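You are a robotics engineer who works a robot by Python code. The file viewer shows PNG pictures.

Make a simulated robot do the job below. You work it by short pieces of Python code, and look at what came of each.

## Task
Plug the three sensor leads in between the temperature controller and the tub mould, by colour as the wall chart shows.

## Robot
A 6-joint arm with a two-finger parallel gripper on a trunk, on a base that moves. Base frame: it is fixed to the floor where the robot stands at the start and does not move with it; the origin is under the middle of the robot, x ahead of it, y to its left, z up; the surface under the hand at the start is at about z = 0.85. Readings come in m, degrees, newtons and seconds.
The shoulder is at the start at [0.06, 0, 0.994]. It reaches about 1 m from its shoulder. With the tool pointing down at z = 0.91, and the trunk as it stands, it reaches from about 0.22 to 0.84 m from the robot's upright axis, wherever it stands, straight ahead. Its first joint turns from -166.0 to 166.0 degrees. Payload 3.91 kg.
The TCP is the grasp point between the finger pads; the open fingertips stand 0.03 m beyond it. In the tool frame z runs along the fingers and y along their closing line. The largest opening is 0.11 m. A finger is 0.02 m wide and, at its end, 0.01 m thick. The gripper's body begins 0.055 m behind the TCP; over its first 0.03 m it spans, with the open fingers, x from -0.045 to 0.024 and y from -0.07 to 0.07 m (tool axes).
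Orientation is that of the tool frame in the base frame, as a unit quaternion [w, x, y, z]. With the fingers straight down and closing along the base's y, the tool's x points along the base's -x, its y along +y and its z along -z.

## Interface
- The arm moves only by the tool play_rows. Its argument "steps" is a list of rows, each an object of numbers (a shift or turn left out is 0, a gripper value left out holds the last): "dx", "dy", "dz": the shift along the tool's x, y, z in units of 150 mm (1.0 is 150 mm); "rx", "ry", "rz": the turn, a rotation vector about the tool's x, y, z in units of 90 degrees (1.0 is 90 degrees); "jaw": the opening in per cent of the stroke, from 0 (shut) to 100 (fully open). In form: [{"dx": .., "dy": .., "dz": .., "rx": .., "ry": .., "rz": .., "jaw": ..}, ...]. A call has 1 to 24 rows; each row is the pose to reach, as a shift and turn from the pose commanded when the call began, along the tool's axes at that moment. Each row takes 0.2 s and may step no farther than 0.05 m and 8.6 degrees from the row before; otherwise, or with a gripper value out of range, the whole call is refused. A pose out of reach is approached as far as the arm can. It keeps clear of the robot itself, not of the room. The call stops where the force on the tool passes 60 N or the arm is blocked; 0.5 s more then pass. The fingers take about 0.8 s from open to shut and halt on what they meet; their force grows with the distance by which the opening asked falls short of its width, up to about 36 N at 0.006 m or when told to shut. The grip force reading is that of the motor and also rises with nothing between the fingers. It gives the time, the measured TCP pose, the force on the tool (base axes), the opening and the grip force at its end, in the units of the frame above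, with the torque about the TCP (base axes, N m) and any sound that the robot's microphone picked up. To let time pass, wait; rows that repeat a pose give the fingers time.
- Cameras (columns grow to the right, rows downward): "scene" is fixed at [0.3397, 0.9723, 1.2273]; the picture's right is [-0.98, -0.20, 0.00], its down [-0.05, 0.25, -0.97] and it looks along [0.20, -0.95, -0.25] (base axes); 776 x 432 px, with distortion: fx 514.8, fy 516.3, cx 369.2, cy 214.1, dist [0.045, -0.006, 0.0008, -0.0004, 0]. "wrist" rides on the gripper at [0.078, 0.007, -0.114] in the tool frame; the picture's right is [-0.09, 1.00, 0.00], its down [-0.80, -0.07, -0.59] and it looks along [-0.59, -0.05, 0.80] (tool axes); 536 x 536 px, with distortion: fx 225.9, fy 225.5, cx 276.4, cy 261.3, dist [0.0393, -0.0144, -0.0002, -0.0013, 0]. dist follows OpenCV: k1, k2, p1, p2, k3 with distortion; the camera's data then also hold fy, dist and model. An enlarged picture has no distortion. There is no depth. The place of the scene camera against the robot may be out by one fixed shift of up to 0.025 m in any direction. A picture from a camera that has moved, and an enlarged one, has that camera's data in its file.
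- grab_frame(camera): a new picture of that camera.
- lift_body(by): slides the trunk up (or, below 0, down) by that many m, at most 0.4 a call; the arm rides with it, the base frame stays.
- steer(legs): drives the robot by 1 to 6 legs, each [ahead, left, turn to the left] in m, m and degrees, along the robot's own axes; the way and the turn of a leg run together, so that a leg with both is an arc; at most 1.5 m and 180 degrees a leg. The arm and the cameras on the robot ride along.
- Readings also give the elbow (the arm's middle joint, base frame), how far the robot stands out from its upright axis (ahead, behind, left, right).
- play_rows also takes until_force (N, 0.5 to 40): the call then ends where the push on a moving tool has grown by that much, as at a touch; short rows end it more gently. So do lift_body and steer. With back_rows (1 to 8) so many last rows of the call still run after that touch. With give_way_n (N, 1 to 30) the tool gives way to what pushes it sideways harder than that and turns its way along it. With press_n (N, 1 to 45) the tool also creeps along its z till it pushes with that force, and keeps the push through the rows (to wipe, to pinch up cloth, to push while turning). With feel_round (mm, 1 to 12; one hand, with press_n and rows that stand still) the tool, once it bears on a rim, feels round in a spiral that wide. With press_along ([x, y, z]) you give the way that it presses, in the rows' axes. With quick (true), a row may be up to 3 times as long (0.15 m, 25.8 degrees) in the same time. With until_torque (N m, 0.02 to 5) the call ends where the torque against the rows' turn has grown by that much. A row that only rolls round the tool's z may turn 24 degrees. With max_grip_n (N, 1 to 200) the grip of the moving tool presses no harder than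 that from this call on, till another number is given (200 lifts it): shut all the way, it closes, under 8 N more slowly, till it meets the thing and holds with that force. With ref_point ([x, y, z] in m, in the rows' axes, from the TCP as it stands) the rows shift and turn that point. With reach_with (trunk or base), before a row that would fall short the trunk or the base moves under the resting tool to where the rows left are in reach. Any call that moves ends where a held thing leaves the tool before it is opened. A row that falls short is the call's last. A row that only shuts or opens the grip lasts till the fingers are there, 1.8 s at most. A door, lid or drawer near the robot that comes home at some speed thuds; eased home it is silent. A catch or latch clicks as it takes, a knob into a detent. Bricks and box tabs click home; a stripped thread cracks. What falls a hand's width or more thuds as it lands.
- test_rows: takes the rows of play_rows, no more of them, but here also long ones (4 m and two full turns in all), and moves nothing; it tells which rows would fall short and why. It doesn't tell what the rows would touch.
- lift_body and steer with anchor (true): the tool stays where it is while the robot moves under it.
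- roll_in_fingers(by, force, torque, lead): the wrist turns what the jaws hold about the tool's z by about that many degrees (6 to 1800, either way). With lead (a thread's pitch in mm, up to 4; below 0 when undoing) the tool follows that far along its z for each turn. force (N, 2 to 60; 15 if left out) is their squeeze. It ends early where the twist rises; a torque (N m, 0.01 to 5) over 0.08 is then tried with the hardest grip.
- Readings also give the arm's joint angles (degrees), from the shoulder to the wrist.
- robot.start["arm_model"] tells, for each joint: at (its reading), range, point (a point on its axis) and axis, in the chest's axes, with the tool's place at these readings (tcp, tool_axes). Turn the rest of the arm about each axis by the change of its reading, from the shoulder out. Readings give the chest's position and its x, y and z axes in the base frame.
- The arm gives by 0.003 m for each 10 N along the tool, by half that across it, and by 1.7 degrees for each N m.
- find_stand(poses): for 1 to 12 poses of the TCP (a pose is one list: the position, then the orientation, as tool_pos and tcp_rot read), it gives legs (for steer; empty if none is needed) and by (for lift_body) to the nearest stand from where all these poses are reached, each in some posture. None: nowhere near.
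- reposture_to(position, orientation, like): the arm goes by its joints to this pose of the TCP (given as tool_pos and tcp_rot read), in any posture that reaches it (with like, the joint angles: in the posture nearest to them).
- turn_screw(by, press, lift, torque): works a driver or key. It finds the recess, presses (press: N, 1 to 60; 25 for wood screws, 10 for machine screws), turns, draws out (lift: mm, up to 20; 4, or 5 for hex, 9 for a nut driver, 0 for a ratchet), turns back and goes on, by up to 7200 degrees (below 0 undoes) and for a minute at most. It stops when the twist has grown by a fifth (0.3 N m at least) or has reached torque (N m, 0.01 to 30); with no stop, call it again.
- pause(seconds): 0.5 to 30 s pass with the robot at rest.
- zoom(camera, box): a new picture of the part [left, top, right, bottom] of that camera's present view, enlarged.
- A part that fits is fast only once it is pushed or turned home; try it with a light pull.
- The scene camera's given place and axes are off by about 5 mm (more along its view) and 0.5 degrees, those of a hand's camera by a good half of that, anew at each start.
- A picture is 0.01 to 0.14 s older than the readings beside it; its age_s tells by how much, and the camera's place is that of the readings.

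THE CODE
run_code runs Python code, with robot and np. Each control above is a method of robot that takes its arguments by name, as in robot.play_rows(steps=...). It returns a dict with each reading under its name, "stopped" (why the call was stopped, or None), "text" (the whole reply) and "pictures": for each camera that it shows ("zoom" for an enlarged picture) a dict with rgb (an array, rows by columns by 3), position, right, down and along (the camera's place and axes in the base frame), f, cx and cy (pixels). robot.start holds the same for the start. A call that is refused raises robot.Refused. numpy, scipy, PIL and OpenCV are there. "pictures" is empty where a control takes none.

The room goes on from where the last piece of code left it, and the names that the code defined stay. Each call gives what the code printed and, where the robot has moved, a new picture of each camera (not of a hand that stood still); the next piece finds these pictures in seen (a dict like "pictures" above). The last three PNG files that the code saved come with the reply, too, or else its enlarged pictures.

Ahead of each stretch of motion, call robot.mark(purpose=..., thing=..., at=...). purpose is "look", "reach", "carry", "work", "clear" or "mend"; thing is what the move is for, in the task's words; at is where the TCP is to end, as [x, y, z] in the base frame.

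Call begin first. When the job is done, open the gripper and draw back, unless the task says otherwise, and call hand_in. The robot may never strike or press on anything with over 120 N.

Request:
begin()

```text
The code runs in /workdir/runs/start0.
time_s: 0.0
tool_pos: [0.4467, -0.0657, 1.1598]
tcp_rot: [-0.001, 0.0, 1.0, 0.0]
force: [0.2, 0.4, 0.5]
ft_torque: [-0.02, -0.03, 0.0]
opening: 0.1099
finger_force: 0.2
joint angles: [-0.1, 10.3, 0.0, 81.4, 0.0, 88.3, 0.1]
elbow: [0.086, 0.0015, 1.4264]
trunk travel left (down, up): [-0.409, 0.131]
robot x, y, heading: [-0.0006, 0.0024, 0.0]
stands out: [0.492, 0.28, 0.28, 0.28]
chest position: [-0.0001, -0.0004, 0.9941]
chest axes: [[1.0, 0.0, -0.0005], [0.0, 1.0, 0.0001], [0.0005, -0.0001, 1.0]]
at 0 s; pictures: scene, wrist
```

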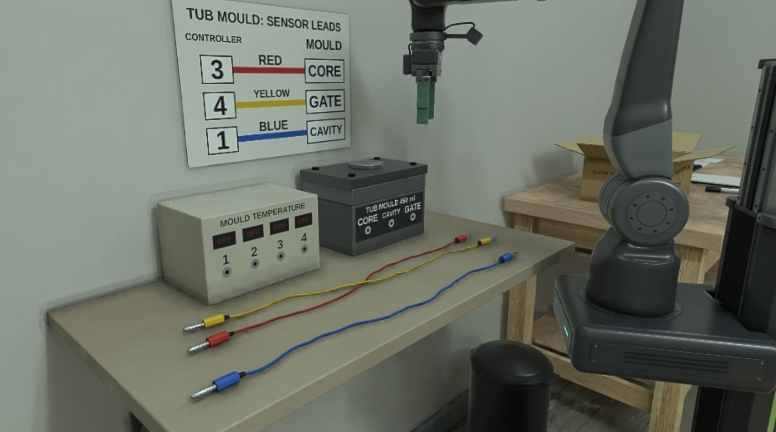

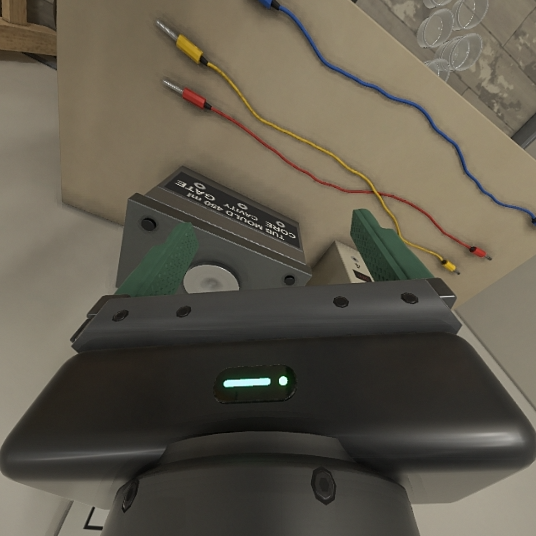

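```python
import numpy as np, json
from PIL import Image
s=robot.start
for k,v in s.items():
    if k not in('pictures','text'): print(k,v)
for c,p in s['pictures'].items():
    print(c,{k:v for k,v in p.items() if k!='rgb'})
z=robot.zoom(camera='scene',box=[160,0,370,175])
print(z.keys()); print({k:v for k,v in z['pictures']['zoom'].items() if k!='rgb'}, z['pictures']['zoom']['rgb'].shape)
z=robot.zoom(camera='scene',box=[190,190,340,310])
z=robot.zoom(camera='scene',box=[330,170,450,260])
```

```text
stopped None
time_s 0.0
tool_pos [0.4467, -0.0657, 1.1598]
tcp_rot [-0.001, 0.0, 1.0, 0.0]
force [0.2, 0.4, 0.5]
ft_torque [-0.02, -0.03, 0.0]
opening 0.1099
finger_force 0.2
joint angles [-0.1, 10.3, 0.0, 81.4, 0.0, 88.3, 0.1]
elbow [0.086, 0.0015, 1.4264]
trunk travel left (down, up) [-0.409, 0.131]
robot x, y, heading [-0.0006, 0.0024, 0.0]
stands out [0.492, 0.28, 0.28, 0.28]
chest position [-0.0001, -0.0004, 0.9941]
chest axes [[1.0, 0.0, -0.0005], [0.0, 1.0, 0.0001], [0.0005, -0.0001, 1.0]]
arm_model {'at': [-0.05, 10.3, 0.0, 81.4, 0.0, 88.3, 0.06], 'range': [[-164.0, 164.0], [-84.0, 118.0], [0.0, 0.0], [2.0, 152.0], [-164.0, 164.0], [-115.0, 115.0], [-172.0, 172.0]], 'point': [[0.0596, 0.0001, -0.1799], [0.0596, 0.0001, 0.0001], [0.0826, 0.0001, 0.1271], [0.087, 0.0001, 0.4322], [0.2007, 0.0002, 0.3788], [0.4455, -0.0646, 0.3717], [0.4455, -0.0646, 0.3017]], 'axis': [[0.0005, -0.0001, -1.0], [-0.0009, 1.0, -0.0001], [0.0, 0.0, 0.0], [-0.0009, 1.0, -0.0001], [0.9996, 0.0009, -0.0292], [-0.001, 1.0, -0.0001], [0.0005, -0.0001, -1.0]], 'slides': [False, False, False, False, False, False, False], 'tcp': [0.4456, -0.0647, 0.1667], 'tool_axes': [[-1.0, 0.0001, -0.0005], [0.0001, 1.0, -0.0001], [0.0005, -0.0001, -1.0]]}
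scene {'position': array([0.3397, 0.9723, 1.2273]), 'right': array([-0.9794, -0.2021,  0.    ]), 'down': array([-0.0513,  0.2484, -0.9673]), 'along': array([ 0.1955, -0.9473, -0.2536]), 'f': 514.8, 'cx': 369.2, 'cy': 214.1, 'fy': 516.3, 'dist': array([ 0.045 , -0.006 ,  0.0008, -0.0004,  0.    ]), 'model': 'radial', 'age_s': 0.043}
wrist {'position': array([ 0.369 , -0.057 ,  1.2738]), 'right': array([ 8.630e-02,  9.963e-01, -1.000e-04]), 'down': array([ 0.8012, -0.0693,  0.5944]), 'along': array([ 0.5922, -0.0514, -0.8042]), 'f': 225.9, 'cx': 276.4, 'cy': 261.3, 'fy': 225.5, 'dist': array([ 0.0393, -0.0144, -0.0002, -0.0013,  0.    ]), 'model': 'radial', 'age_s': 0.035}
dict_keys(['stopped', 'text', '2.52 times; it has an f, cx and cy of its own', 'pictures'])
{'position': array([0.3397, 0.9723, 1.2273]), 'right': array([-0.9794, -0.2021,  0.    ]), 'down': array([-0.0513,  0.2484, -0.9673]), 'along': array([ 0.1955, -0.9473, -0.2536]), 'f': 1295.3, 'cx': 648.0, 'cy': 533.6, 'age_s': 0.043} (436, 776, 3)
at 0 s; pictures: 002_zoom.png, 003_zoom.png, 004_zoom.png
```

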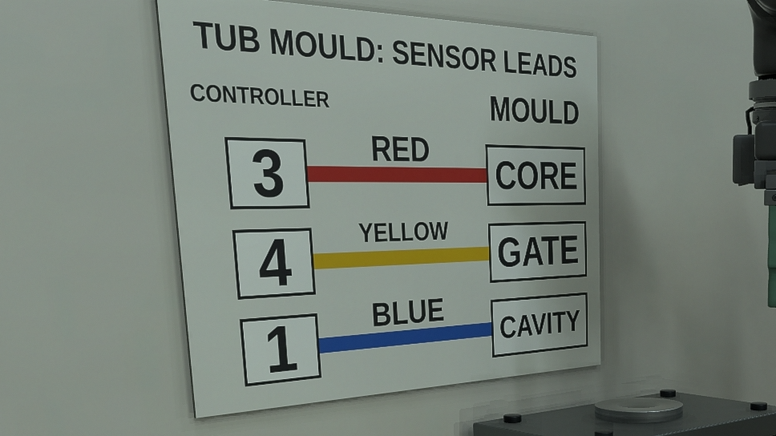

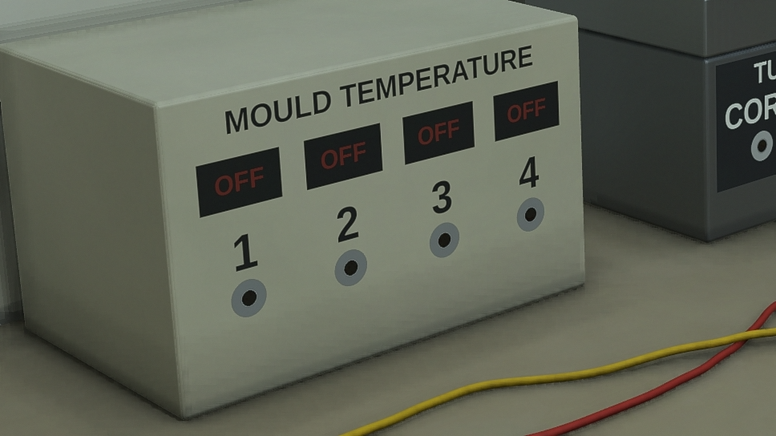

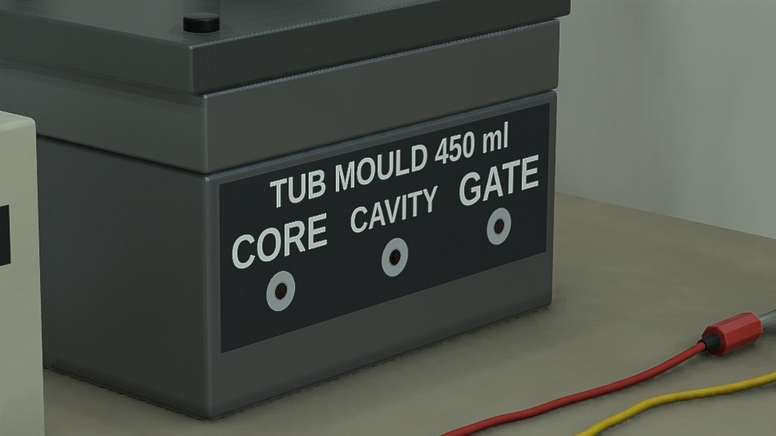

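```python
import cv2
from scipy.spatial.transform import Rotation as Rot
def ray(p,u,v):
    fx=p['f']; fy=p.get('fy',fx)
    if p.get('dist') is not None:
        K=np.array([[fx,0,p['cx']],[0,fy,p['cy']],[0,0,1.]])
        x,y=cv2.undistortPoints(np.array([[[u,v]]],float),K,np.array(p['dist'],float))[0,0]
    else:
        x,y=(u-p['cx'])/fx,(v-p['cy'])/fy
    d=np.array(p['right'])*x+np.array(p['down'])*y+np.array(p['along'])
    return np.array(p['position'],float),d/np.linalg.norm(d)
def proj(p,X):
    X=np.atleast_2d(X)-np.array(p['position'])
    Rm=np.array([p['right'],p['down'],p['along']])
    c=X@np.linalg.inv(Rm)
    x,y=c[:,0]/c[:,2],c[:,1]/c[:,2]
    if p.get('dist') is not None:
        k1,k2,p1,p2,k3=p['dist']; r2=x*x+y*y
        g=1+k1*r2+k2*r2*r2+k3*r2**3
        x,y=x*g+2*p1*x*y+p2*(r2+2*x*x), y*g+p1*(r2+2*y*y)+2*p2*x*y
    return np.c_[p['f']*x+p['cx'],p.get('fy',p['f'])*y+p['cy']]
def onz(p,u,v,z):
    o,d=ray(p,u,v); return o+d*(z-o[2])/d[2]
def tri(rays):
    A=np.zeros((3,3));b=np.zeros(3)
    for o,d in rays:
        M=np.eye(3)-np.outer(d,d);A+=M;b+=M@o
    X=np.linalg.solve(A,b)
    return X,[float(np.linalg.norm(np.cross(X-o,d))) for o,d in rays]
def zm(cam,box,name=None):
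    z=robot.zoom(camera=cam,box=box)['pictures']['zoom']
    if name: Z[name]=z
    return z
Z={}
np.set_printoptions(precision=4,suppress=True)
zm('scene',[170,295,270,365],'sL');zm('scene',[170,350,270,420],'sLb');zm('scene',[430,220,530,275],'sR')
```

```text
at 0 s; pictures: 005_zoom.png, 006_zoom.png, 007_zoom.png
```

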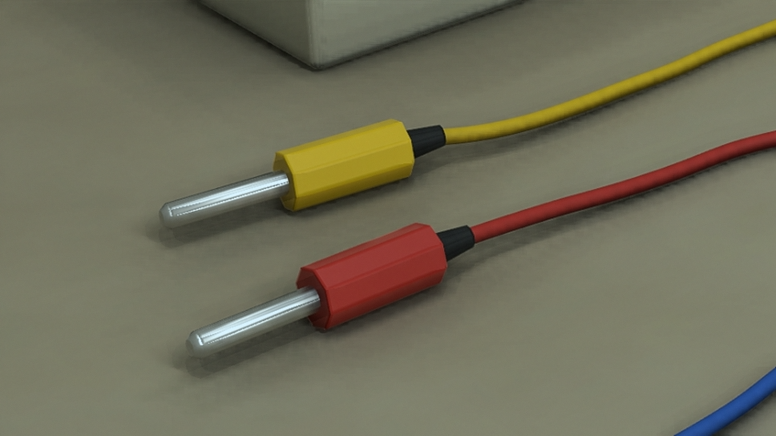

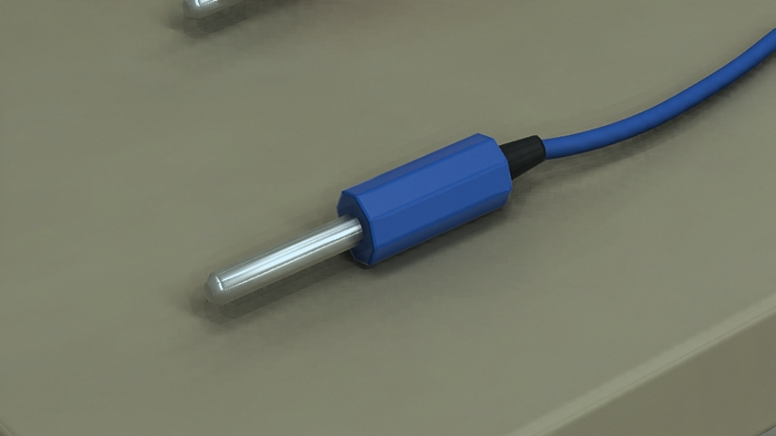

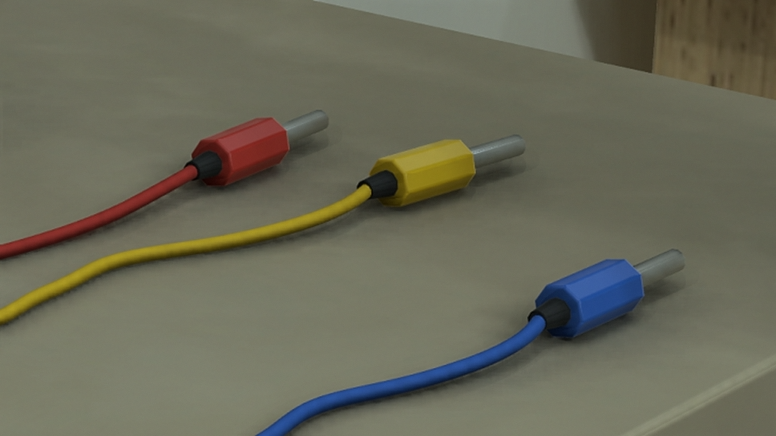

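```python
zm('wrist',[130,0,290,130],'wR');zm('wrist',[150,150,320,290],'wM');zm('wrist',[416,190,536,310],'wL')
```

```text
at 0 s; pictures: 008_zoom.png, 009_zoom.png, 010_zoom.png
```

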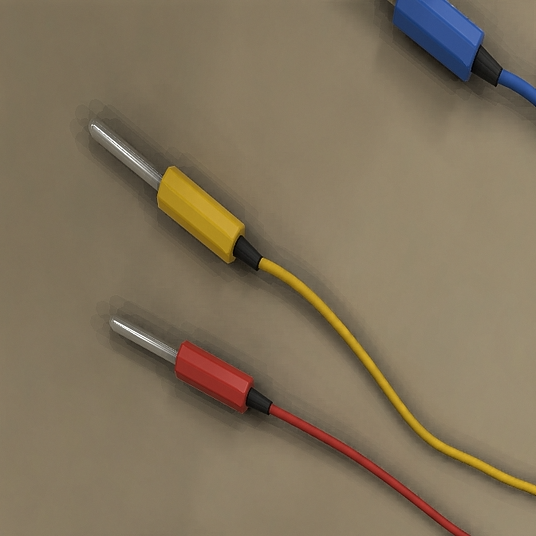

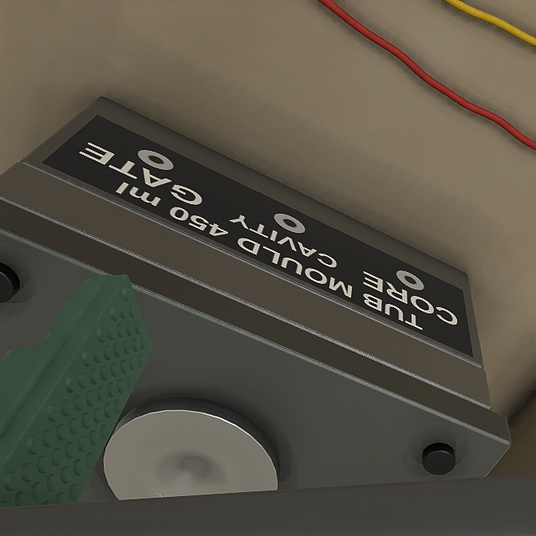

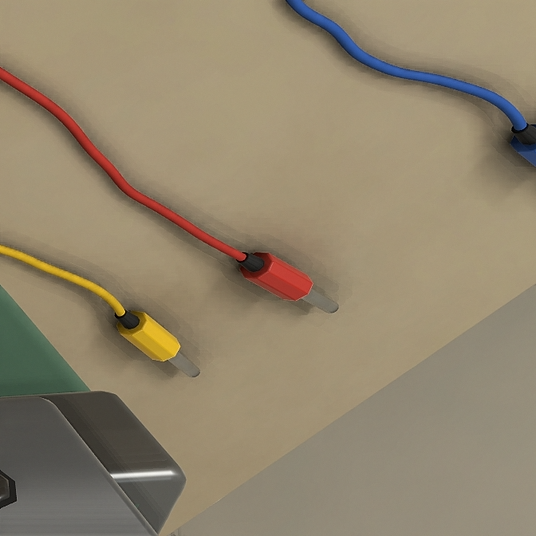

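```python
zm('scene',[190,190,340,310],'sC');zm('scene',[330,170,450,260],'sM')
pairs={
'Yr_tip':(('sR',524,143),('wR',91,125)),
'Yr_boot':(('sR',364,190),('wR',260,263)),
'Rr_tip':(('sR',327,118),('wR',112,323)),
'Rr_boot':(('sR',192,171),('wR',270,408)),
'Br_boot':(('sR',537,321),('wR',499,76)),
'Yl_tip':(('sL',162,216),('wL',198,375)),
'Yl_boot':(('sL',445,135),('wL',122,314)),
'Rl_tip':(('sL',189,346),('wL',337,310)),
'Rl_boot':(('sL',474,235),('wL',244,258)),
'Bl_boot':(('sLb',545,148),('wL',521,128)),
'core':(('sM',281,291),('wM',410,280)),
'cav':(('sM',395,257),('wM',289,223)),
'gate':(('sM',498,226),('wM',155,160)),
'mFL':(('sM',209,418),('wM',468,275)),
'mFR':(('sM',551,303),('wM',101,96)),
}
for k,(a,b) in pairs.items():
    X,e=tri([ray(Z[a[0]],*a[1:]),ray(Z[b[0]],*b[1:])])
    print(k,X,np.round(e,4), onz(Z[a[0]],*a[1:],0.858),onz(Z[b[0]],*b[1:],0.858))
```

```text
Yr_tip [ 0.285  -0.1966  0.8732] [0.0048 0.0048] [ 0.2775 -0.2499  0.858 ] [ 0.2869 -0.2015  0.858 ]
Yr_boot [ 0.3295 -0.145   0.8726] [0.0033 0.0033] [ 0.3257 -0.1921  0.858 ] [ 0.3315 -0.1481  0.858 ]
Rr_tip [ 0.3418 -0.2098  0.8741] [0.0043 0.0043] [ 0.3374 -0.2646  0.858 ] [ 0.3452 -0.2158  0.858 ]
Rr_boot [ 0.3776 -0.153   0.873 ] [0.0025 0.0025] [ 0.3766 -0.2006  0.858 ] [ 0.3805 -0.1566  0.858 ]
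Br_boot [ 0.2857 -0.0467  0.8706] [0.0042 0.0042] [ 0.2794 -0.085   0.858 ] [ 0.2875 -0.0464  0.858 ]
Yl_tip [0.7495 0.3396 0.8633] [0.0035 0.0035] [0.7609 0.3262 0.858 ] [0.7495 0.3421 0.858 ]
Yl_boot [0.7037 0.2853 0.8638] [0.0028 0.0028] [0.7136 0.2709 0.858 ] [0.7048 0.2885 0.858 ]
Rl_tip [0.7116 0.3927 0.8628] [0.0031 0.0031] [0.7211 0.3818 0.858 ] [0.7116 0.3954 0.858 ]
Rl_boot [0.6737 0.332  0.8636] [0.0022 0.0022] [0.6818 0.3199 0.858 ] [0.6751 0.3359 0.858 ]
Bl_boot [0.613  0.4263 0.862 ] [0.0011 0.0011] [0.6174 0.4194 0.858 ] [0.614  0.4302 0.858 ]
core [ 0.5553 -0.0659  0.9132] [0.0014 0.0014] [ 0.5953 -0.2509  0.858 ] [ 0.5821 -0.0673  0.858 ]
cav [ 0.515  -0.1268  0.9148] [0.0006 0.0006] [ 0.5477 -0.3275  0.858 ] [ 0.5373 -0.1378  0.858 ]
gate [ 0.4754 -0.187   0.9162] [0.0001 0.0001] [ 0.5007 -0.404   0.858 ] [ 0.4927 -0.2081  0.858 ]
mFL [ 0.58   -0.0305  0.8644] [0.0014 0.0014] [ 0.5859 -0.0499  0.858 ] [ 0.5817 -0.0301  0.858 ]
mFR [ 0.453  -0.2233  0.8684] [0.0007 0.0007] [ 0.4555 -0.2576  0.858 ] [ 0.4559 -0.2276  0.858 ]
at 0 s; pictures: 011_zoom.png, 012_zoom.png
```

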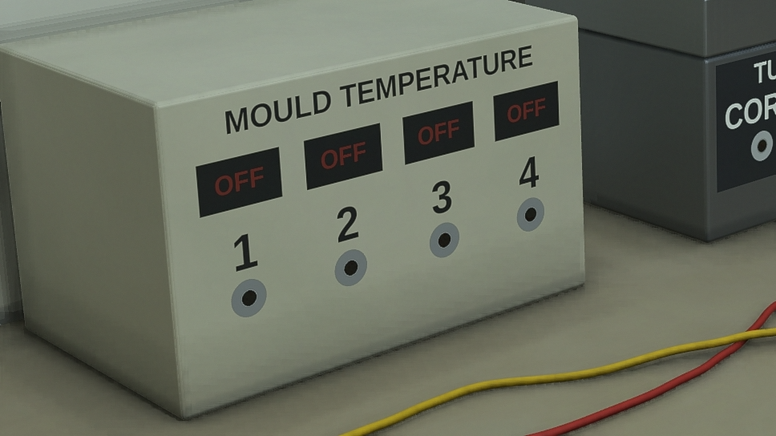

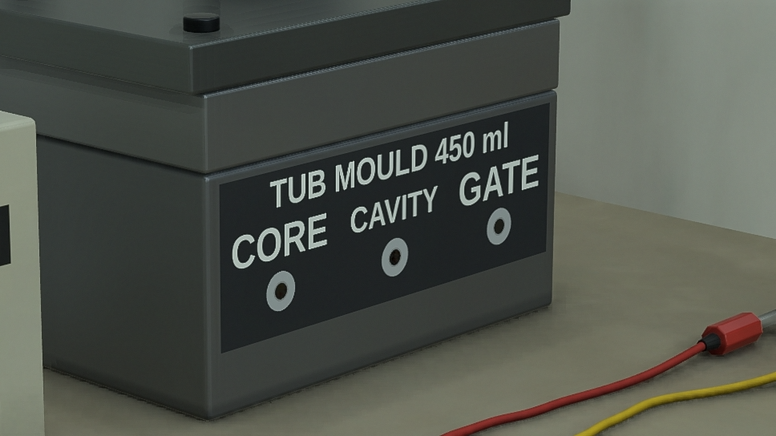

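```python
zm('scene',[370,0,500,135],'sG');zm('scene',[390,65,460,135],'sF');zm('wrist',[100,170,460,330],'wF')
```

```text
at 0 s; pictures: 013_zoom.png, 014_zoom.png, 015_zoom.png
```

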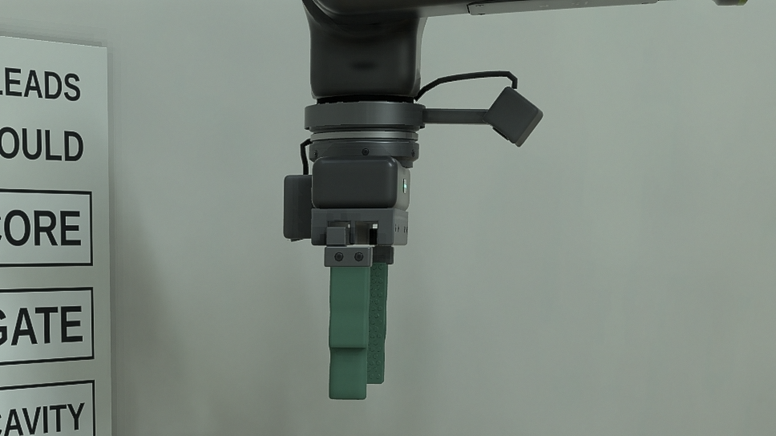

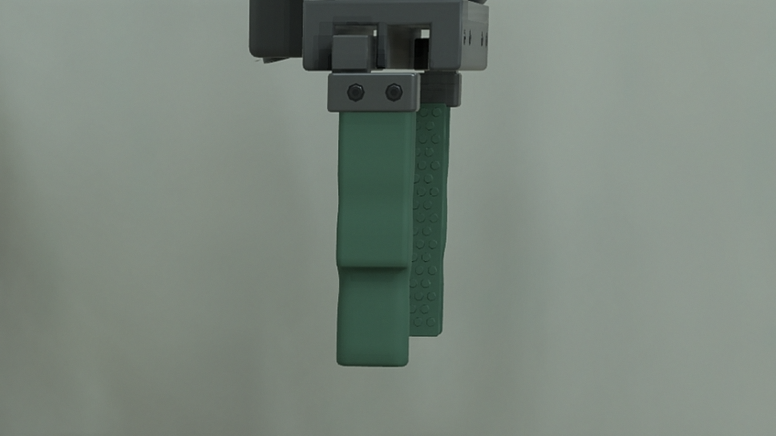

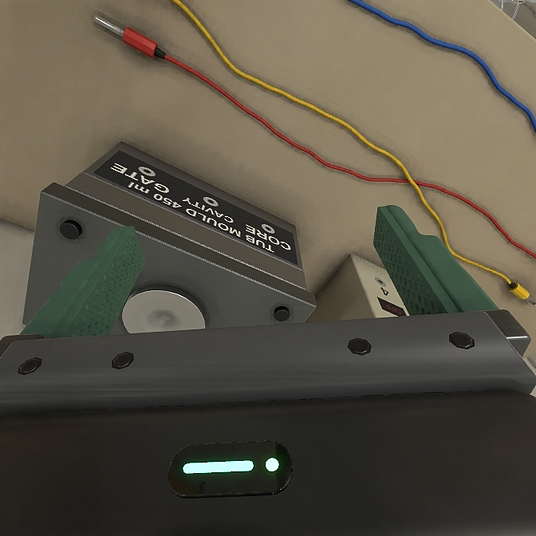

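```python
def Rq(q): return Rot.from_quat([q[1],q[2],q[3],q[0]]).as_matrix()
def qR(R):
    x,y,z,w=Rot.from_matrix(R).as_quat(); return [w,x,y,z]
P0=np.array(s['tool_pos']);R0=Rq(s['tcp_rot'])
for nm,pt in {'near outer -x':(-.01,.065,.03),'near outer +x':(.01,.065,.03),'near inner +x':(.01,.055,.03),'far inner +x':(.01,-.055,.03),'far inner -x':(-.01,-.055,.03),'near inner -x':(-.01,.055,.03)}.items():
    X=P0+R0@np.array(pt)
    print(nm,proj(Z['sF'],X),proj(Z['wF'],X))
print({k:v for k,v in Z['sF'].items() if k!='rgb'})
w=s['pictures']['wrist']
print(R0.T@(w['position']-P0),R0.T@w['right'],R0.T@w['down'],R0.T@w['along'])
zm('wrist',[150,200,230,280],'wF1');zm('wrist',[330,190,410,270],'wF2');zm('wrist',[310,220,390,300],'wC')
```

```text
near outer -x [[311.9151 419.2189]] [[394.2498 244.7929]]
near outer +x [[378.5628 420.4446]] [[400.6607 205.839 ]]
near inner +x [[381.9527 417.168 ]] [[377.9542 207.6517]]
far inner +x [[415.3124 384.9225]] [[137.8613 226.8186]]
far inner -x [[355.5273 383.954 ]] [[149.9335 262.911 ]]
near inner -x [[315.9363 415.9673]] [[373.1942 246.3544]]
{'position': array([0.3397, 0.9723, 1.2273]), 'right': array([-0.9794, -0.2021,  0.    ]), 'down': array([-0.0513,  0.2484, -0.9673]), 'along': array([ 0.1955, -0.9473, -0.2536]), 'f': 3230.5, 'cx': 38.2, 'cy': 930.2, 'age_s': 0.043}
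[ 0.0779  0.0087 -0.1138] [-0.0863  0.9963 -0.0001] [-0.8    -0.0693 -0.596 ] [-0.5938 -0.0514  0.803 ]
at 0 s; pictures: 016_zoom.png, 017_zoom.png, 018_zoom.png
```

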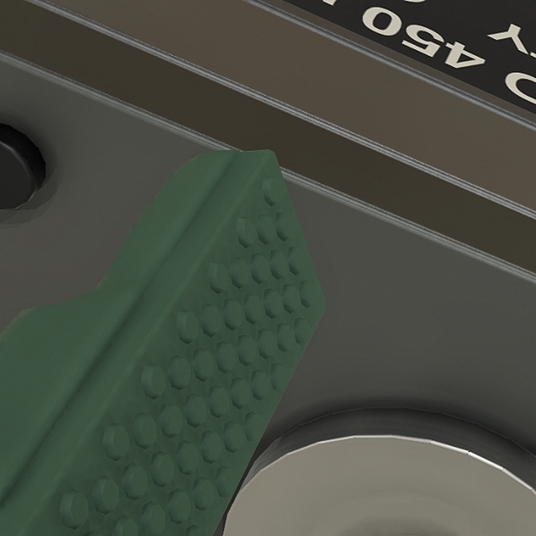

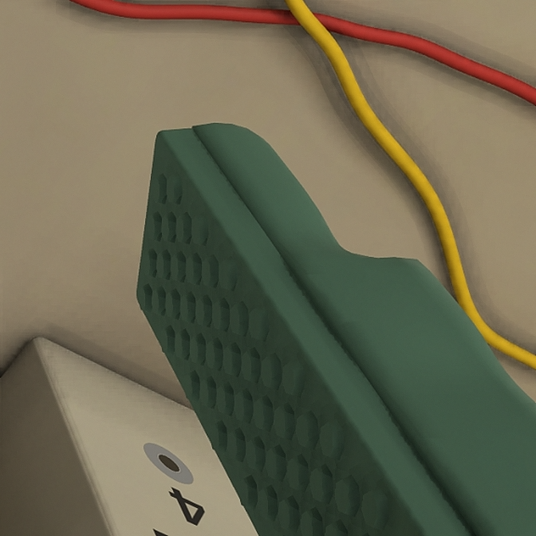

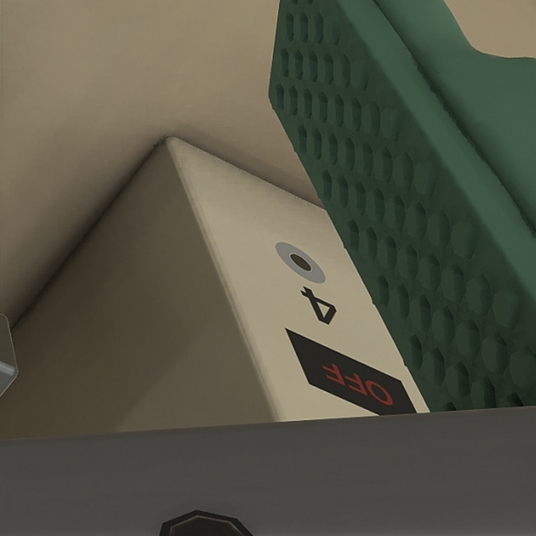

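```python
from scipy.optimize import least_squares
def meta(p): return {k:v for k,v in p.items() if k!='rgb'}
def corr(p,cam,c):
    # corrected camera; c=(dt(3),dr(3)); scene: base axes; wrist: camera's own axes
    q=meta(p); M=np.array([p['right'],p['down'],p['along']]).T
    U,_,Vt=np.linalg.svd(M); M=U@Vt
    M2=M@Rot.from_rotvec(c[3:6]).as_matrix()
    q['position']=np.array(p['position'])+(c[:3] if cam=='s' else M@c[:3])
    q['right'],q['down'],q['along']=M2.T
    return q
OBS=[]  # (pic meta, cam, name or fixed point, u, v, sigma px)
def ob(zn,name,u,v,sg=1.5): OBS.append((meta(Z[zn]),zn[0],name,u,v,sg,zn))
for k,(a,b) in pairs.items():
    sg=3 if ('tip' in k or 'boot' in k or k[0]=='m') else 1
    ob(a[0],k,*a[1:],sg); ob(b[0],k,*b[1:],sg)
T=lambda pt:P0+R0@np.array(pt)
ob('sF',T((-.01,.065,.03)),337,366,4);ob('sF',T((.01,.055,.03)),409,364,4);ob('sF',T((.01,-.055,.03)),442,336,4)
ob('wF1',T((.01,-.055,.03)),273,149,10);ob('wF1',T((-.01,-.055,.03)),326,308,10)
ob('wF2',T((.01,.055,.03)),159,128,10);ob('wF2',T((-.01,.055,.03)),136,297,10)
for n,(u,v) in {'c1':(249,298),'c2':(351,267.5),'c3':(444.5,240),'c4':(530.5,214.5)}.items(): ob('sC',n,u,v,1)
ob('wC','c4',300.5,262,1.5); ob('wC','cFR',168,137,4); ob('sC','cFR',586,285,3); ob('sC','cFL',185,419,3)
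ob('sLb','Bl_tip',208,292,3); ob('sR','Br_tip',682,257,3)
L={}
def solve(verbose=True):
    global L,CS,CW,ZT
    names=sorted({o[2] for o in OBS if isinstance(o[2],str)})
    x0=[np.zeros(12),[0.85,0.0095]]
    for n in names:
        rs=[ray(o[0],o[3],o[4]) for o in OBS if isinstance(o[2],str) and o[2]==n]
        x0.append(L[n] if n in L else (tri(rs)[0] if len(rs)>1 else rs[0][0]+rs[0][1]*0.9))
    x0=np.concatenate(x0)
    def f(x,det=False):
        cs,cw=x[:6],x[6:12];zt,r=x[12:14];P={n:x[14+3*i:17+3*i] for i,n in enumerate(names)}
        res=[]
        for m,cam,n,u,v,sg,zn in OBS:
            X=P[n] if isinstance(n,str) else n
            e=(proj(corr(m,cam,cs if cam=='s' else cw),X)[0]-(u,v))
            if det and np.abs(e).max()>1.5*sg: print('  res',zn,n,e)
            res+=list(e/sg)
        res+=list(cs[:3]/0.015)+list(cs[3:]/0.008)+list(cw[:3]/0.003)+list(cw[3:]/0.005)
        res+=[(zt-0.85)/0.01,(r-0.0095)/0.001]
        for n in names:
            if 'tip' in n or 'boot' in n: res.append((P[n][2]-zt-r)/0.001)
            if n in('mFL','mFR','cFR','cFL'): res.append((P[n][2]-zt)/0.0015)
        res+=list((P['core']+P['gate']-2*P['cav'])/0.0003)+[(P['core'][2]-P['gate'][2])/0.0002]
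        res+=list((P['c1']+P['c3']-2*P['c2'])/0.0003)+list((P['c2']+P['c4']-2*P['c3'])/0.0003)+[(P['c1'][2]-P['c4'][2])/0.0002]
        return np.array(res)
    r=least_squares(f,x0,x_scale=0.001)
    x=r.x; CS,CW,ZT=x[:6],x[6:12],x[12]
    L={n:x[14+3*i:17+3*i] for i,n in enumerate(names)}
    sd=np.sqrt(np.diag(np.linalg.inv(r.jac.T@r.jac)))
    if verbose:
        f(x,True)
        print('cost',r.cost,'scene',CS,'wrist',CW,'table',x[12:14],sd[12])
        for i,n in enumerate(names): print(n,L[n],sd[14+3*i:17+3*i])
solve()
for a,b in(('gate','core'),('c4','c1'),('mFR','mFL'),('cFR','cFL')):
    d=L[b]-L[a];print(a,b,np.linalg.norm(d),np.degrees(np.arctan2(d[1],d[0])))
for n in('Yr','Rr','Br','Yl','Rl','Bl'):
    d=L[n+'_tip']-L[n+'_boot'];print(n,np.linalg.norm(d),np.degrees(np.arctan2(d[1],d[0])))
```

```text
cost 6.340600351925288 scene [ 0.0085 -0.0125 -0.0089 -0.0086 -0.     -0.0021] wrist [ 0.0009  0.0003  0.0016 -0.0013  0.0009 -0.0005] table [0.8493 0.0086] 0.002912701592043344
Bl_boot [0.6146 0.4306 0.8578] [0.0026 0.0045 0.0029]
Bl_tip [0.6548 0.4883 0.8579] [0.0032 0.0052 0.003 ]
Br_boot [ 0.2898 -0.0457  0.8583] [0.0016 0.0015 0.0029]
Br_tip [ 0.2499 -0.106   0.8579] [0.0021 0.0047 0.003 ]
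Rl_boot [0.6757 0.3365 0.8578] [0.0029 0.0038 0.0029]
Rl_tip [0.7131 0.3962 0.8581] [0.0033 0.0043 0.0029]
Rr_boot [ 0.3825 -0.1553  0.8576] [0.0013 0.0019 0.0029]
Rr_tip [ 0.3462 -0.2142  0.8578] [0.0014 0.0023 0.0029]
Yl_boot [0.706  0.2898 0.8576] [0.0031 0.0035 0.0029]
Yl_tip [0.751  0.3433 0.8579] [0.0036 0.0039 0.0029]
Yr_boot [ 0.3339 -0.147   0.8578] [0.0014 0.0018 0.0029]
Yr_tip [ 0.2888 -0.2002  0.8579] [0.0017 0.0021 0.0029]
c1 [0.7433 0.2179 0.8992] [0.0034 0.0032 0.0024]
c2 [0.7137 0.1718 0.8992] [0.003  0.0026 0.0024]
c3 [0.6841 0.1258 0.8992] [0.0026 0.0021 0.0024]
c4 [0.6545 0.0797 0.8992] [0.0023 0.0017 0.0024]
cFL [0.7647 0.2455 0.8493] [0.0046 0.0055 0.0033]
cFR [0.6364 0.0483 0.8498] [0.0025 0.002  0.003 ]
cav [ 0.5223 -0.1286  0.8991] [0.0013 0.0012 0.0025]
core [ 0.5623 -0.0652  0.8991] [0.0015 0.0012 0.0024]
gate [ 0.4824 -0.1919  0.8991] [0.0012 0.0016 0.0025]
mFL [ 0.5866 -0.0293  0.8504] [0.0021 0.0022 0.003 ]
mFR [ 0.4596 -0.2299  0.8498] [0.0017 0.0027 0.0031]
gate core 0.14974212224523273 57.752590935623246
c4 c1 0.16424759533850353 57.27316465281399
mFR mFL 0.23737477698958143 57.66231665419673
cFR cFL 0.2351994667123272 56.93460794826487
Yr 0.06974020427668957 -130.27527276487277
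Rr 0.06923954912521398 -121.67287099083877
Br 0.07236555231849943 -123.49120499875802
Yl 0.06990145613738463 49.92041905792063
Rl 0.07043253637613879 57.97265519360694
Bl 0.07038170292521387 55.13754995593781
at 0 s; pictures: none, as the robot has not moved
```

```python
def C(zn): 
    p=Z[zn] if isinstance(zn,str) else zn
    return corr(p,zn[0],CS if zn[0]=='s' else CW)
zm('wrist',[155,65,220,125],'wRr');zm('scene',[183,322,238,362],'sRl');zm('scene',[298,150,435,200],'sMt')
```

```text
at 0 s; pictures: 019_zoom.png, 020_zoom.png, 021_zoom.png
```

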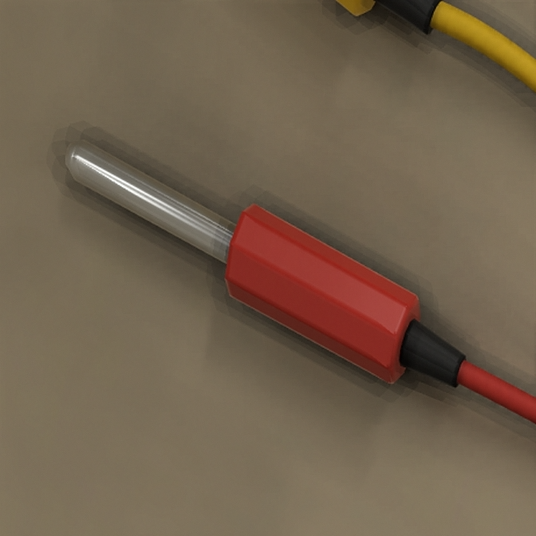

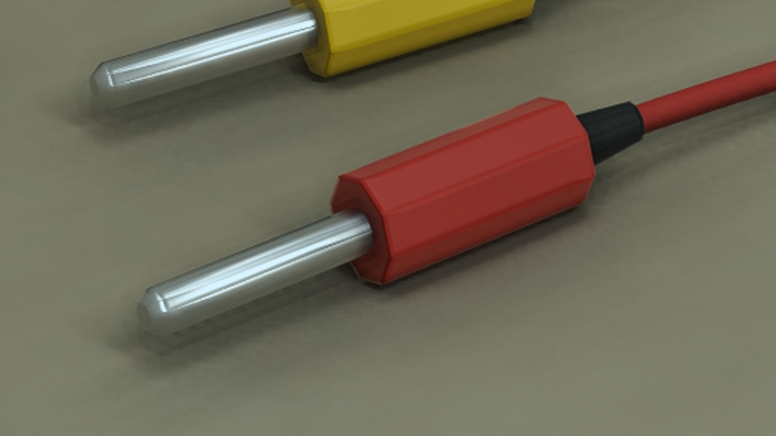

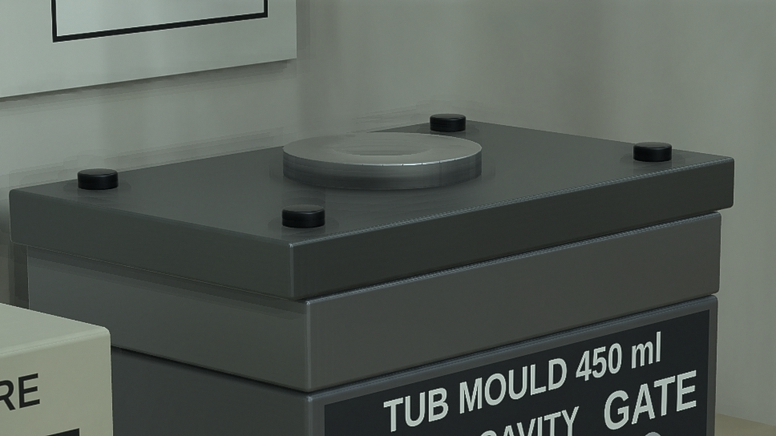

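```python
c=C('wRr'); zz=0.858
g=lambda u,v:onz(c,u,v,zz)
tip=g(67,157);boot=g(462,374);ax=(tip-boot)/np.linalg.norm(tip-boot);sd=np.cross([0,0,1],ax)
for n,p in {'tip':(67,157),'bootend':(462,374),'bootstart':(408,345),'rearA':(418,298),'rearB':(391,382),'frontA':(255,205),'frontB':(229,294),'pinA':(160,183),'pinB':(143,214)}.items():
    X=g(*p)-tip;print(n,round(X@ax,4),round(X@sd,4))
# heights of boxes: intersect rays with face plane
hd=np.radians(-32.4);N=np.array([np.cos(hd),np.sin(hd),0]);U=np.array([-N[1],N[0],0])
def onplane(p,u,v,X0,n):
    o,d=ray(p,u,v);return o+d*((X0-o)@n)/(d@n)
for n,(zn,u,v,X0) in {'m top L':('sMt',291,243,L['cav']),'m top R':('sMt',734,158,L['cav']),'m plate low L':('sMt',293,300,L['cav']),'m mid L':('sMt',308,302,L['cav']),'c top L':('sC',157,104,L['c2']),'c top R':('sC',577,17,L['c2'])}.items():
    X=onplane(C(zn),u,v,X0,N);print(n,X,X@U)
print([ (k,round(L[k]@N,4),round(L[k]@U,4)) for k in L])
# socket ring size
for zn,pts,X0 in(('sC',[(249,279),(249,318),(249,290),(249,306)],L['c1']),('sM',[(281,271),(281,312),(281,283),(281,299)],L['core'])):
    print([onplane(C(zn),u,v,X0,N)[2].round(4) for u,v in pts])
```

```text
tip 0.0 0.0
bootend -0.0702 0.0
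bootstart -0.0601 0.0001
rearA -0.0598 -0.0075
rearB -0.0589 0.0069
frontA -0.0306 -0.0078
frontB -0.0294 0.0069
pinA -0.0151 -0.0035
pinB -0.0133 0.0022
m top L [ 0.5909 -0.0204  1.0159] 0.29937699638668536
m top R [ 0.4556 -0.2338  1.0155] 0.04671364763236753
m plate low L [ 0.5905 -0.0211  0.9953] 0.2986274066007153
m mid L [ 0.5866 -0.0273  0.9934] 0.2912534454618003
c top L [0.7629 0.2493 0.9989] 0.6192804030246661
c top R [0.6363 0.0499 0.9984] 0.38306361187323934
[('Bl_boot', np.float64(0.2882), np.float64(0.6928)), ('Bl_tip', np.float64(0.2912), np.float64(0.7632)), ('Br_boot', np.float64(0.2692), np.float64(0.1167)), ('Br_tip', np.float64(0.2678), np.float64(0.0444)), ('Rl_boot', np.float64(0.3902), np.float64(0.6462)), ('Rl_tip', np.float64(0.3898), np.float64(0.7166)), ('Rr_boot', np.float64(0.4062), np.float64(0.0739)), ('Rr_tip', np.float64(0.4071), np.float64(0.0046)), ('Yl_boot', np.float64(0.4408), np.float64(0.623)), ('Yl_tip', np.float64(0.4502), np.float64(0.6923)), ('Yr_boot', np.float64(0.3606), np.float64(0.0548)), ('Yr_tip', np.float64(0.3511), np.float64(-0.0143)), ('c1', np.float64(0.5109), np.float64(0.5823)), ('c2', np.float64(0.5106), np.float64(0.5275)), ('c3', np.float64(0.5102), np.float64(0.4727)), ('c4', np.float64(0.5099), np.float64(0.418)), ('cFL', np.float64(0.5142), np.float64(0.617)), ('cFR', np.float64(0.5114), np.float64(0.3818)), ('cav', np.float64(0.5099), np.float64(0.1713)), ('core', np.float64(0.5097), np.float64(0.2462)), ('gate', np.float64(0.5101), np.float64(0.0965)), ('mFL', np.float64(0.511), np.float64(0.2896)), ('mFR', np.float64(0.5112), np.float64(0.0522))]
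[np.float64(0.9082), np.float64(0.8895), np.float64(0.9029), np.float64(0.8953)]
[np.float64(0.9083), np.float64(0.8895), np.float64(0.9028), np.float64(0.8955)]
at 0 s; pictures: none, as the robot has not moved
```

```python
w=corr(s['pictures']['wrist'],'w',CW)
for n,(u,v) in {'rail low L':(103,296),'rail low R':(428,279),'rail up L':(77,349),'rail up R':(461,333),'jawR':(456,296),'jawL':(71,337),'black L':(3,465),'black R':(535,440),'blackL2':(70,362),'blackR2':(460,337)}.items():
    X=onplane(w,u,v,P0+R0@np.array([0.024,0,0]),R0[:,0]);print(n,R0.T@(X-P0))
TH=np.radians(30)
def Rtool(hd_deg,th=TH):
    h=np.radians(hd_deg);f=np.array([np.cos(h),np.sin(h),0]);dn=np.array([0,0,-1.])
    z=dn*np.cos(th)+f*np.sin(th);x=-f*np.cos(th)+dn*np.sin(th)
    return np.c_[x,np.cross(z,x),z]
FW=np.array([-np.cos(TH),0,np.sin(TH)]);UPT=np.array([-np.sin(TH),0,-np.cos(TH)])
TIP0=np.array([.01,0,.03])+0.052*FW+0.0058*UPT
print(TIP0)
cmdP=P0.copy();cmdR=R0.copy();last=s
def rows_from(poses,jaws=None):
    out=[]
    for i,(p,R) in enumerate(poses):
        d=cmdR.T@(p-cmdP)/0.15;r=Rot.from_matrix(cmdR.T@R).as_rotvec()/(np.pi/2)
        row=dict(dx=d[0],dy=d[1],dz=d[2],rx=r[0],ry=r[1],rz=r[2])
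        if jaws is not None and jaws[i] is not None: row['jaw']=jaws[i]
        out.append({k:float(v) for k,v in row.items()})
    return out
def hdtilt(R):
    y=R[:,1];h=np.degrees(np.arctan2(-y[0],y[1]))
    f=np.array([np.cos(np.radians(h)),np.sin(np.radians(h)),0])
    return h,np.arctan2(R[:,2]@f,-R[2,2])
from scipy.interpolate import PchipInterpolator
def path(wps,vmax=0.04,wmax=7.5,nmin=2):
    # wps: list of (pos, heading, tilt); starts at commanded pose; smooth, eased
    h0,t0=hdtilt(cmdR)
    A=np.array([np.r_[cmdP,h0,np.degrees(t0)]]+[np.r_[p,h,np.degrees(t)] for p,h,t in wps])
    cost=lambda D:np.maximum(np.linalg.norm(D[:,:3],axis=1)/vmax,np.linalg.norm(D[:,3:],axis=1)/wmax)
    k=np.r_[0,np.cumsum(cost(np.diff(A,axis=0))+1e-6)]
    sp=PchipInterpolator(k,A);B=sp(np.linspace(0,k[-1],400))
    c=np.r_[0,np.cumsum(cost(np.diff(B,axis=0))+1e-9)]
    n=max(nmin,int(np.ceil(c[-1]+1.5)))
    v=np.ones(n);v[0]=0.5;v[-1]=0.35
    if n>3: v[-2]=0.7
    tt=np.cumsum(v)/v.sum()*c[-1]
    Q=np.array([np.interp(tt,c,B[:,j]) for j in range(5)]).T
    return [(q[:3],Rtool(q[3],np.radians(q[4]))) for q in Q]
def show(r):
    print({k:r[k] for k in('stopped','time_s','tool_pos','force','ft_torque','opening','finger_force','joint angles') if k in r}, [ (k,r[k]) for k in r if 'sound' in k or 'heard' in k])
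def play(poses,jaws=None,**kw):
    global cmdP,cmdR,last
    r=robot.play_rows(steps=rows_from(poses,jaws),**kw);last=r
    if r['stopped']: cmdP=np.array(r['tool_pos']);cmdR=Rq(r['tcp_rot'])
    else: cmdP,cmdR=poses[-1][0].copy(),poses[-1][1].copy()
    show(r);print('   off cmd mm',(np.array(r['tool_pos'])-cmdP)*1e3,'deg',np.degrees(Rot.from_matrix(cmdR.T@Rq(r['tcp_rot'])).as_rotvec()))
    return r
def grasp_pose(tip,hd):
    R=Rtool(hd);return np.array(tip)-R@TIP0,R
d=L['Rr_tip']-L['Rr_boot'];hg=np.degrees(np.arctan2(d[1],d[0]))
gp,gR=grasp_pose([*L['Rr_tip'][:2],0.857],hg)
pre=gp+[0,0,0.045]
ps=path([(pre+[0.005,0.01,0.06],hg+12,TH*0.95),(pre,hg,TH)])
print(len(ps),gp,pre)
print(robot.test_rows(steps=rows_from(ps))['text'])
for nm in('Yl','Rl','Bl','Yr','Br'):
    d=L[nm+'_tip']-L[nm+'_boot'];h=np.degrees(np.arctan2(d[1],d[0]))
    p,R=grasp_pose([*L[nm+'_tip'][:2],0.857],h)
    print(nm,p,robot.test_rows(steps=rows_from([(p,R)]))['text'])
for nm in('c1','c3','c4','core','cav','gate'):
    p,R=grasp_pose(L[nm]+0.03*N,-32.4)
    print(nm,p,robot.test_rows(steps=rows_from([(p,R)]))['text'])
```

```text
rail low L [ 0.024  -0.056  -0.0552]
rail low R [ 0.024   0.0541 -0.057 ]
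rail up L [ 0.024  -0.0501 -0.076 ]
rail up R [ 0.024   0.0514 -0.0773]
jawR [ 0.024   0.0578 -0.0649]
jawL [ 0.024  -0.0549 -0.0718]
black L [ 0.024  -0.0471 -0.1008]
black R [ 0.024   0.0503 -0.0992]
blackL2 [ 0.024  -0.0492 -0.0798]
blackR2 [ 0.024   0.0505 -0.0784]
[-0.0379  0.      0.051 ]
19 [ 0.3768 -0.1646  0.8822] [ 0.3768 -0.1646  0.9272]
every row is in reach
Yl [0.7135 0.2986 0.8822] every row is in reach
Rl [0.6821 0.3468 0.8822] every row is in reach
Bl [0.6214 0.4404 0.8822] every row is in reach
Yr [ 0.3265 -0.1557  0.8822] every row is in reach
Br [ 0.2821 -0.0574  0.8822] every row is in reach
c1 [0.7194 0.2331 0.9243] every row is in reach
c3 [0.6602 0.1409 0.9244] every row is in reach
c4 [0.6306 0.0949 0.9243] every row is in reach
core [ 0.5384 -0.0501  0.9243] every row is in reach
cav [ 0.4984 -0.1134  0.9242] every row is in reach
gate [ 0.4585 -0.1767  0.9242] every row is in reach
at 0 s; pictures: scene, wrist
```

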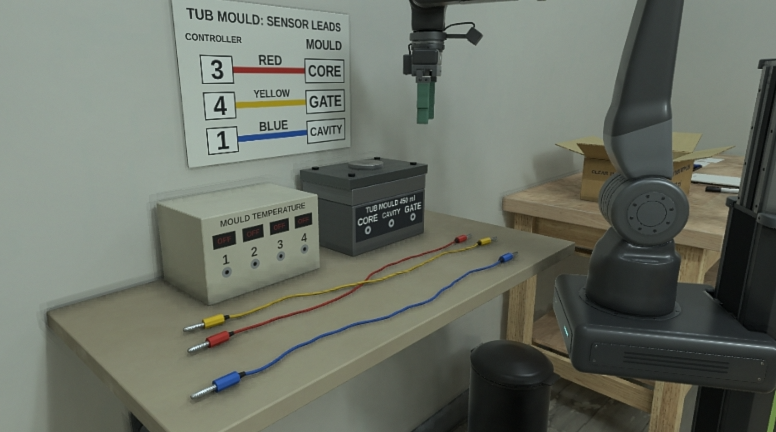

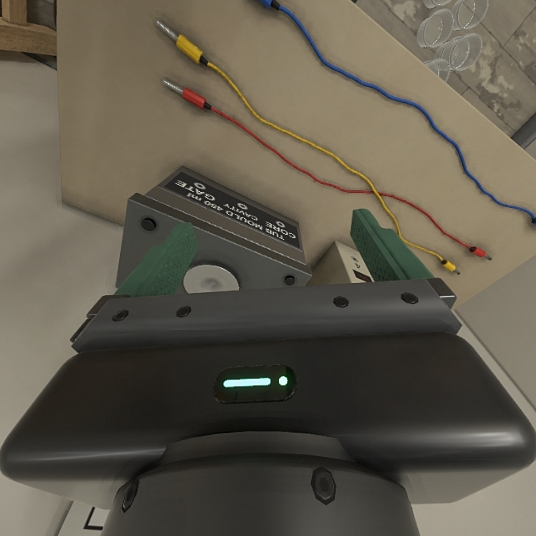

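```python
robot.mark(purpose='reach',thing='red sensor lead, plug at the mould end',at=[float(v) for v in gp])
jw=list(np.linspace(95,32,len(ps)-5))+[32]*5
r=play(ps,jw)
print(r['text'])
```

```text
{'stopped': None, 'time_s': 4.5, 'tool_pos': [0.3772, -0.1633, 0.9279], 'force': [1.0, 0.3, 0.1], 'ft_torque': [-0.02, 0.0, 0.04], 'opening': 0.0347, 'finger_force': 0.1, 'joint angles': [3.2, 28.5, 0.0, 112.7, -31.1, 58.3, 139.9]} []
   off cmd mm [0.3824 1.266  0.7192] deg [ 0.0631 -0.0035  0.1895]
time_s: 4.5
tool_pos: [0.3772, -0.1633, 0.9279]
tcp_rot: [0.126, 0.844, 0.469, -0.226]
force: [1.0, 0.3, 0.1]
ft_torque: [-0.02, 0.0, 0.04]
opening: 0.0347
finger_force: 0.1
joint angles: [3.2, 28.5, 0.0, 112.7, -31.1, 58.3, 139.9]
elbow: [0.2215, -0.0118, 1.395]
joints allow a turn about the tool's z of: [30.0, -310.0]
trunk travel left (down, up): [-0.409, 0.131]
robot x, y, heading: [-0.0006, 0.0024, 0.0]
stands out: [0.486, 0.28, 0.28, 0.28]
chest position: [0.0002, -0.0005, 0.9941]
chest axes: [[1.0, 0.0, -0.0007], [0.0, 1.0, 0.0002], [0.0007, -0.0002, 1.0]]
at 4 s; pictures: scene, wrist
```

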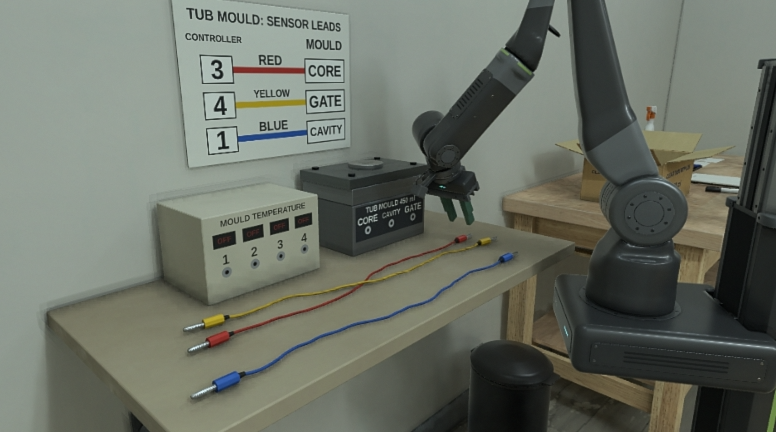

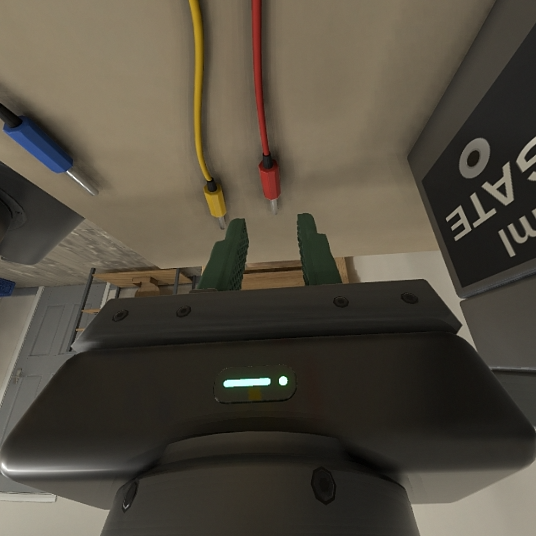

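```python
P1=np.array(r['tool_pos']);R1=Rq(r['tcp_rot']);w=seen['wrist']
print(R1.T@(w['position']-P1),R1.T@w['right'],R1.T@w['along'])
zm('wrist',[195,135,335,275],'w1a');zm('wrist',[400,110,520,230],'w1g');zm('scene',[415,185,505,255],'s1')
for n in('Rr_tip','Rr_boot','Yr_tip','Yr_boot'):print(n,proj(C('w1a'),L[n]))
for n in('gate','mFR'):print(n,proj(C('w1g'),L[n]))
for pt in((.01,.0174,.03),(.01,-.0174,.03),(-.01,.0174,.03),(-.01,-.0174,.03)): print(pt,proj(C('w1a'),P1+R1@pt),proj(C('s1'),P1+R1@pt))
```

```text
[ 0.0773  0.0069 -0.1117] [-0.0885  0.996  -0.0011] [-0.5921 -0.0518  0.8042]
Rr_tip [[313.5122 301.1712]]
Rr_boot [[283.81    71.2256]]
Yr_tip [[112.9031 358.2463]]
Yr_boot [[ 65.0029 171.4619]]
gate [[359.6936 209.7824]]
mFR [[ 52.7586 207.3207]]
(0.01, 0.0174, 0.03) [[398.2881 301.179 ]] [[346.2294 227.2518]]
(0.01, -0.0174, 0.03) [[201.0151 317.3084]] [[427.6778 246.0329]]
(-0.01, 0.0174, 0.03) [[401.2545 399.3242]] [[374.6763 191.5984]]
(-0.01, -0.0174, 0.03) [[218.1078 413.2431]] [[456.0247 209.5103]]
at 4 s; pictures: 037_zoom.png, 038_zoom.png, 039_zoom.png
```

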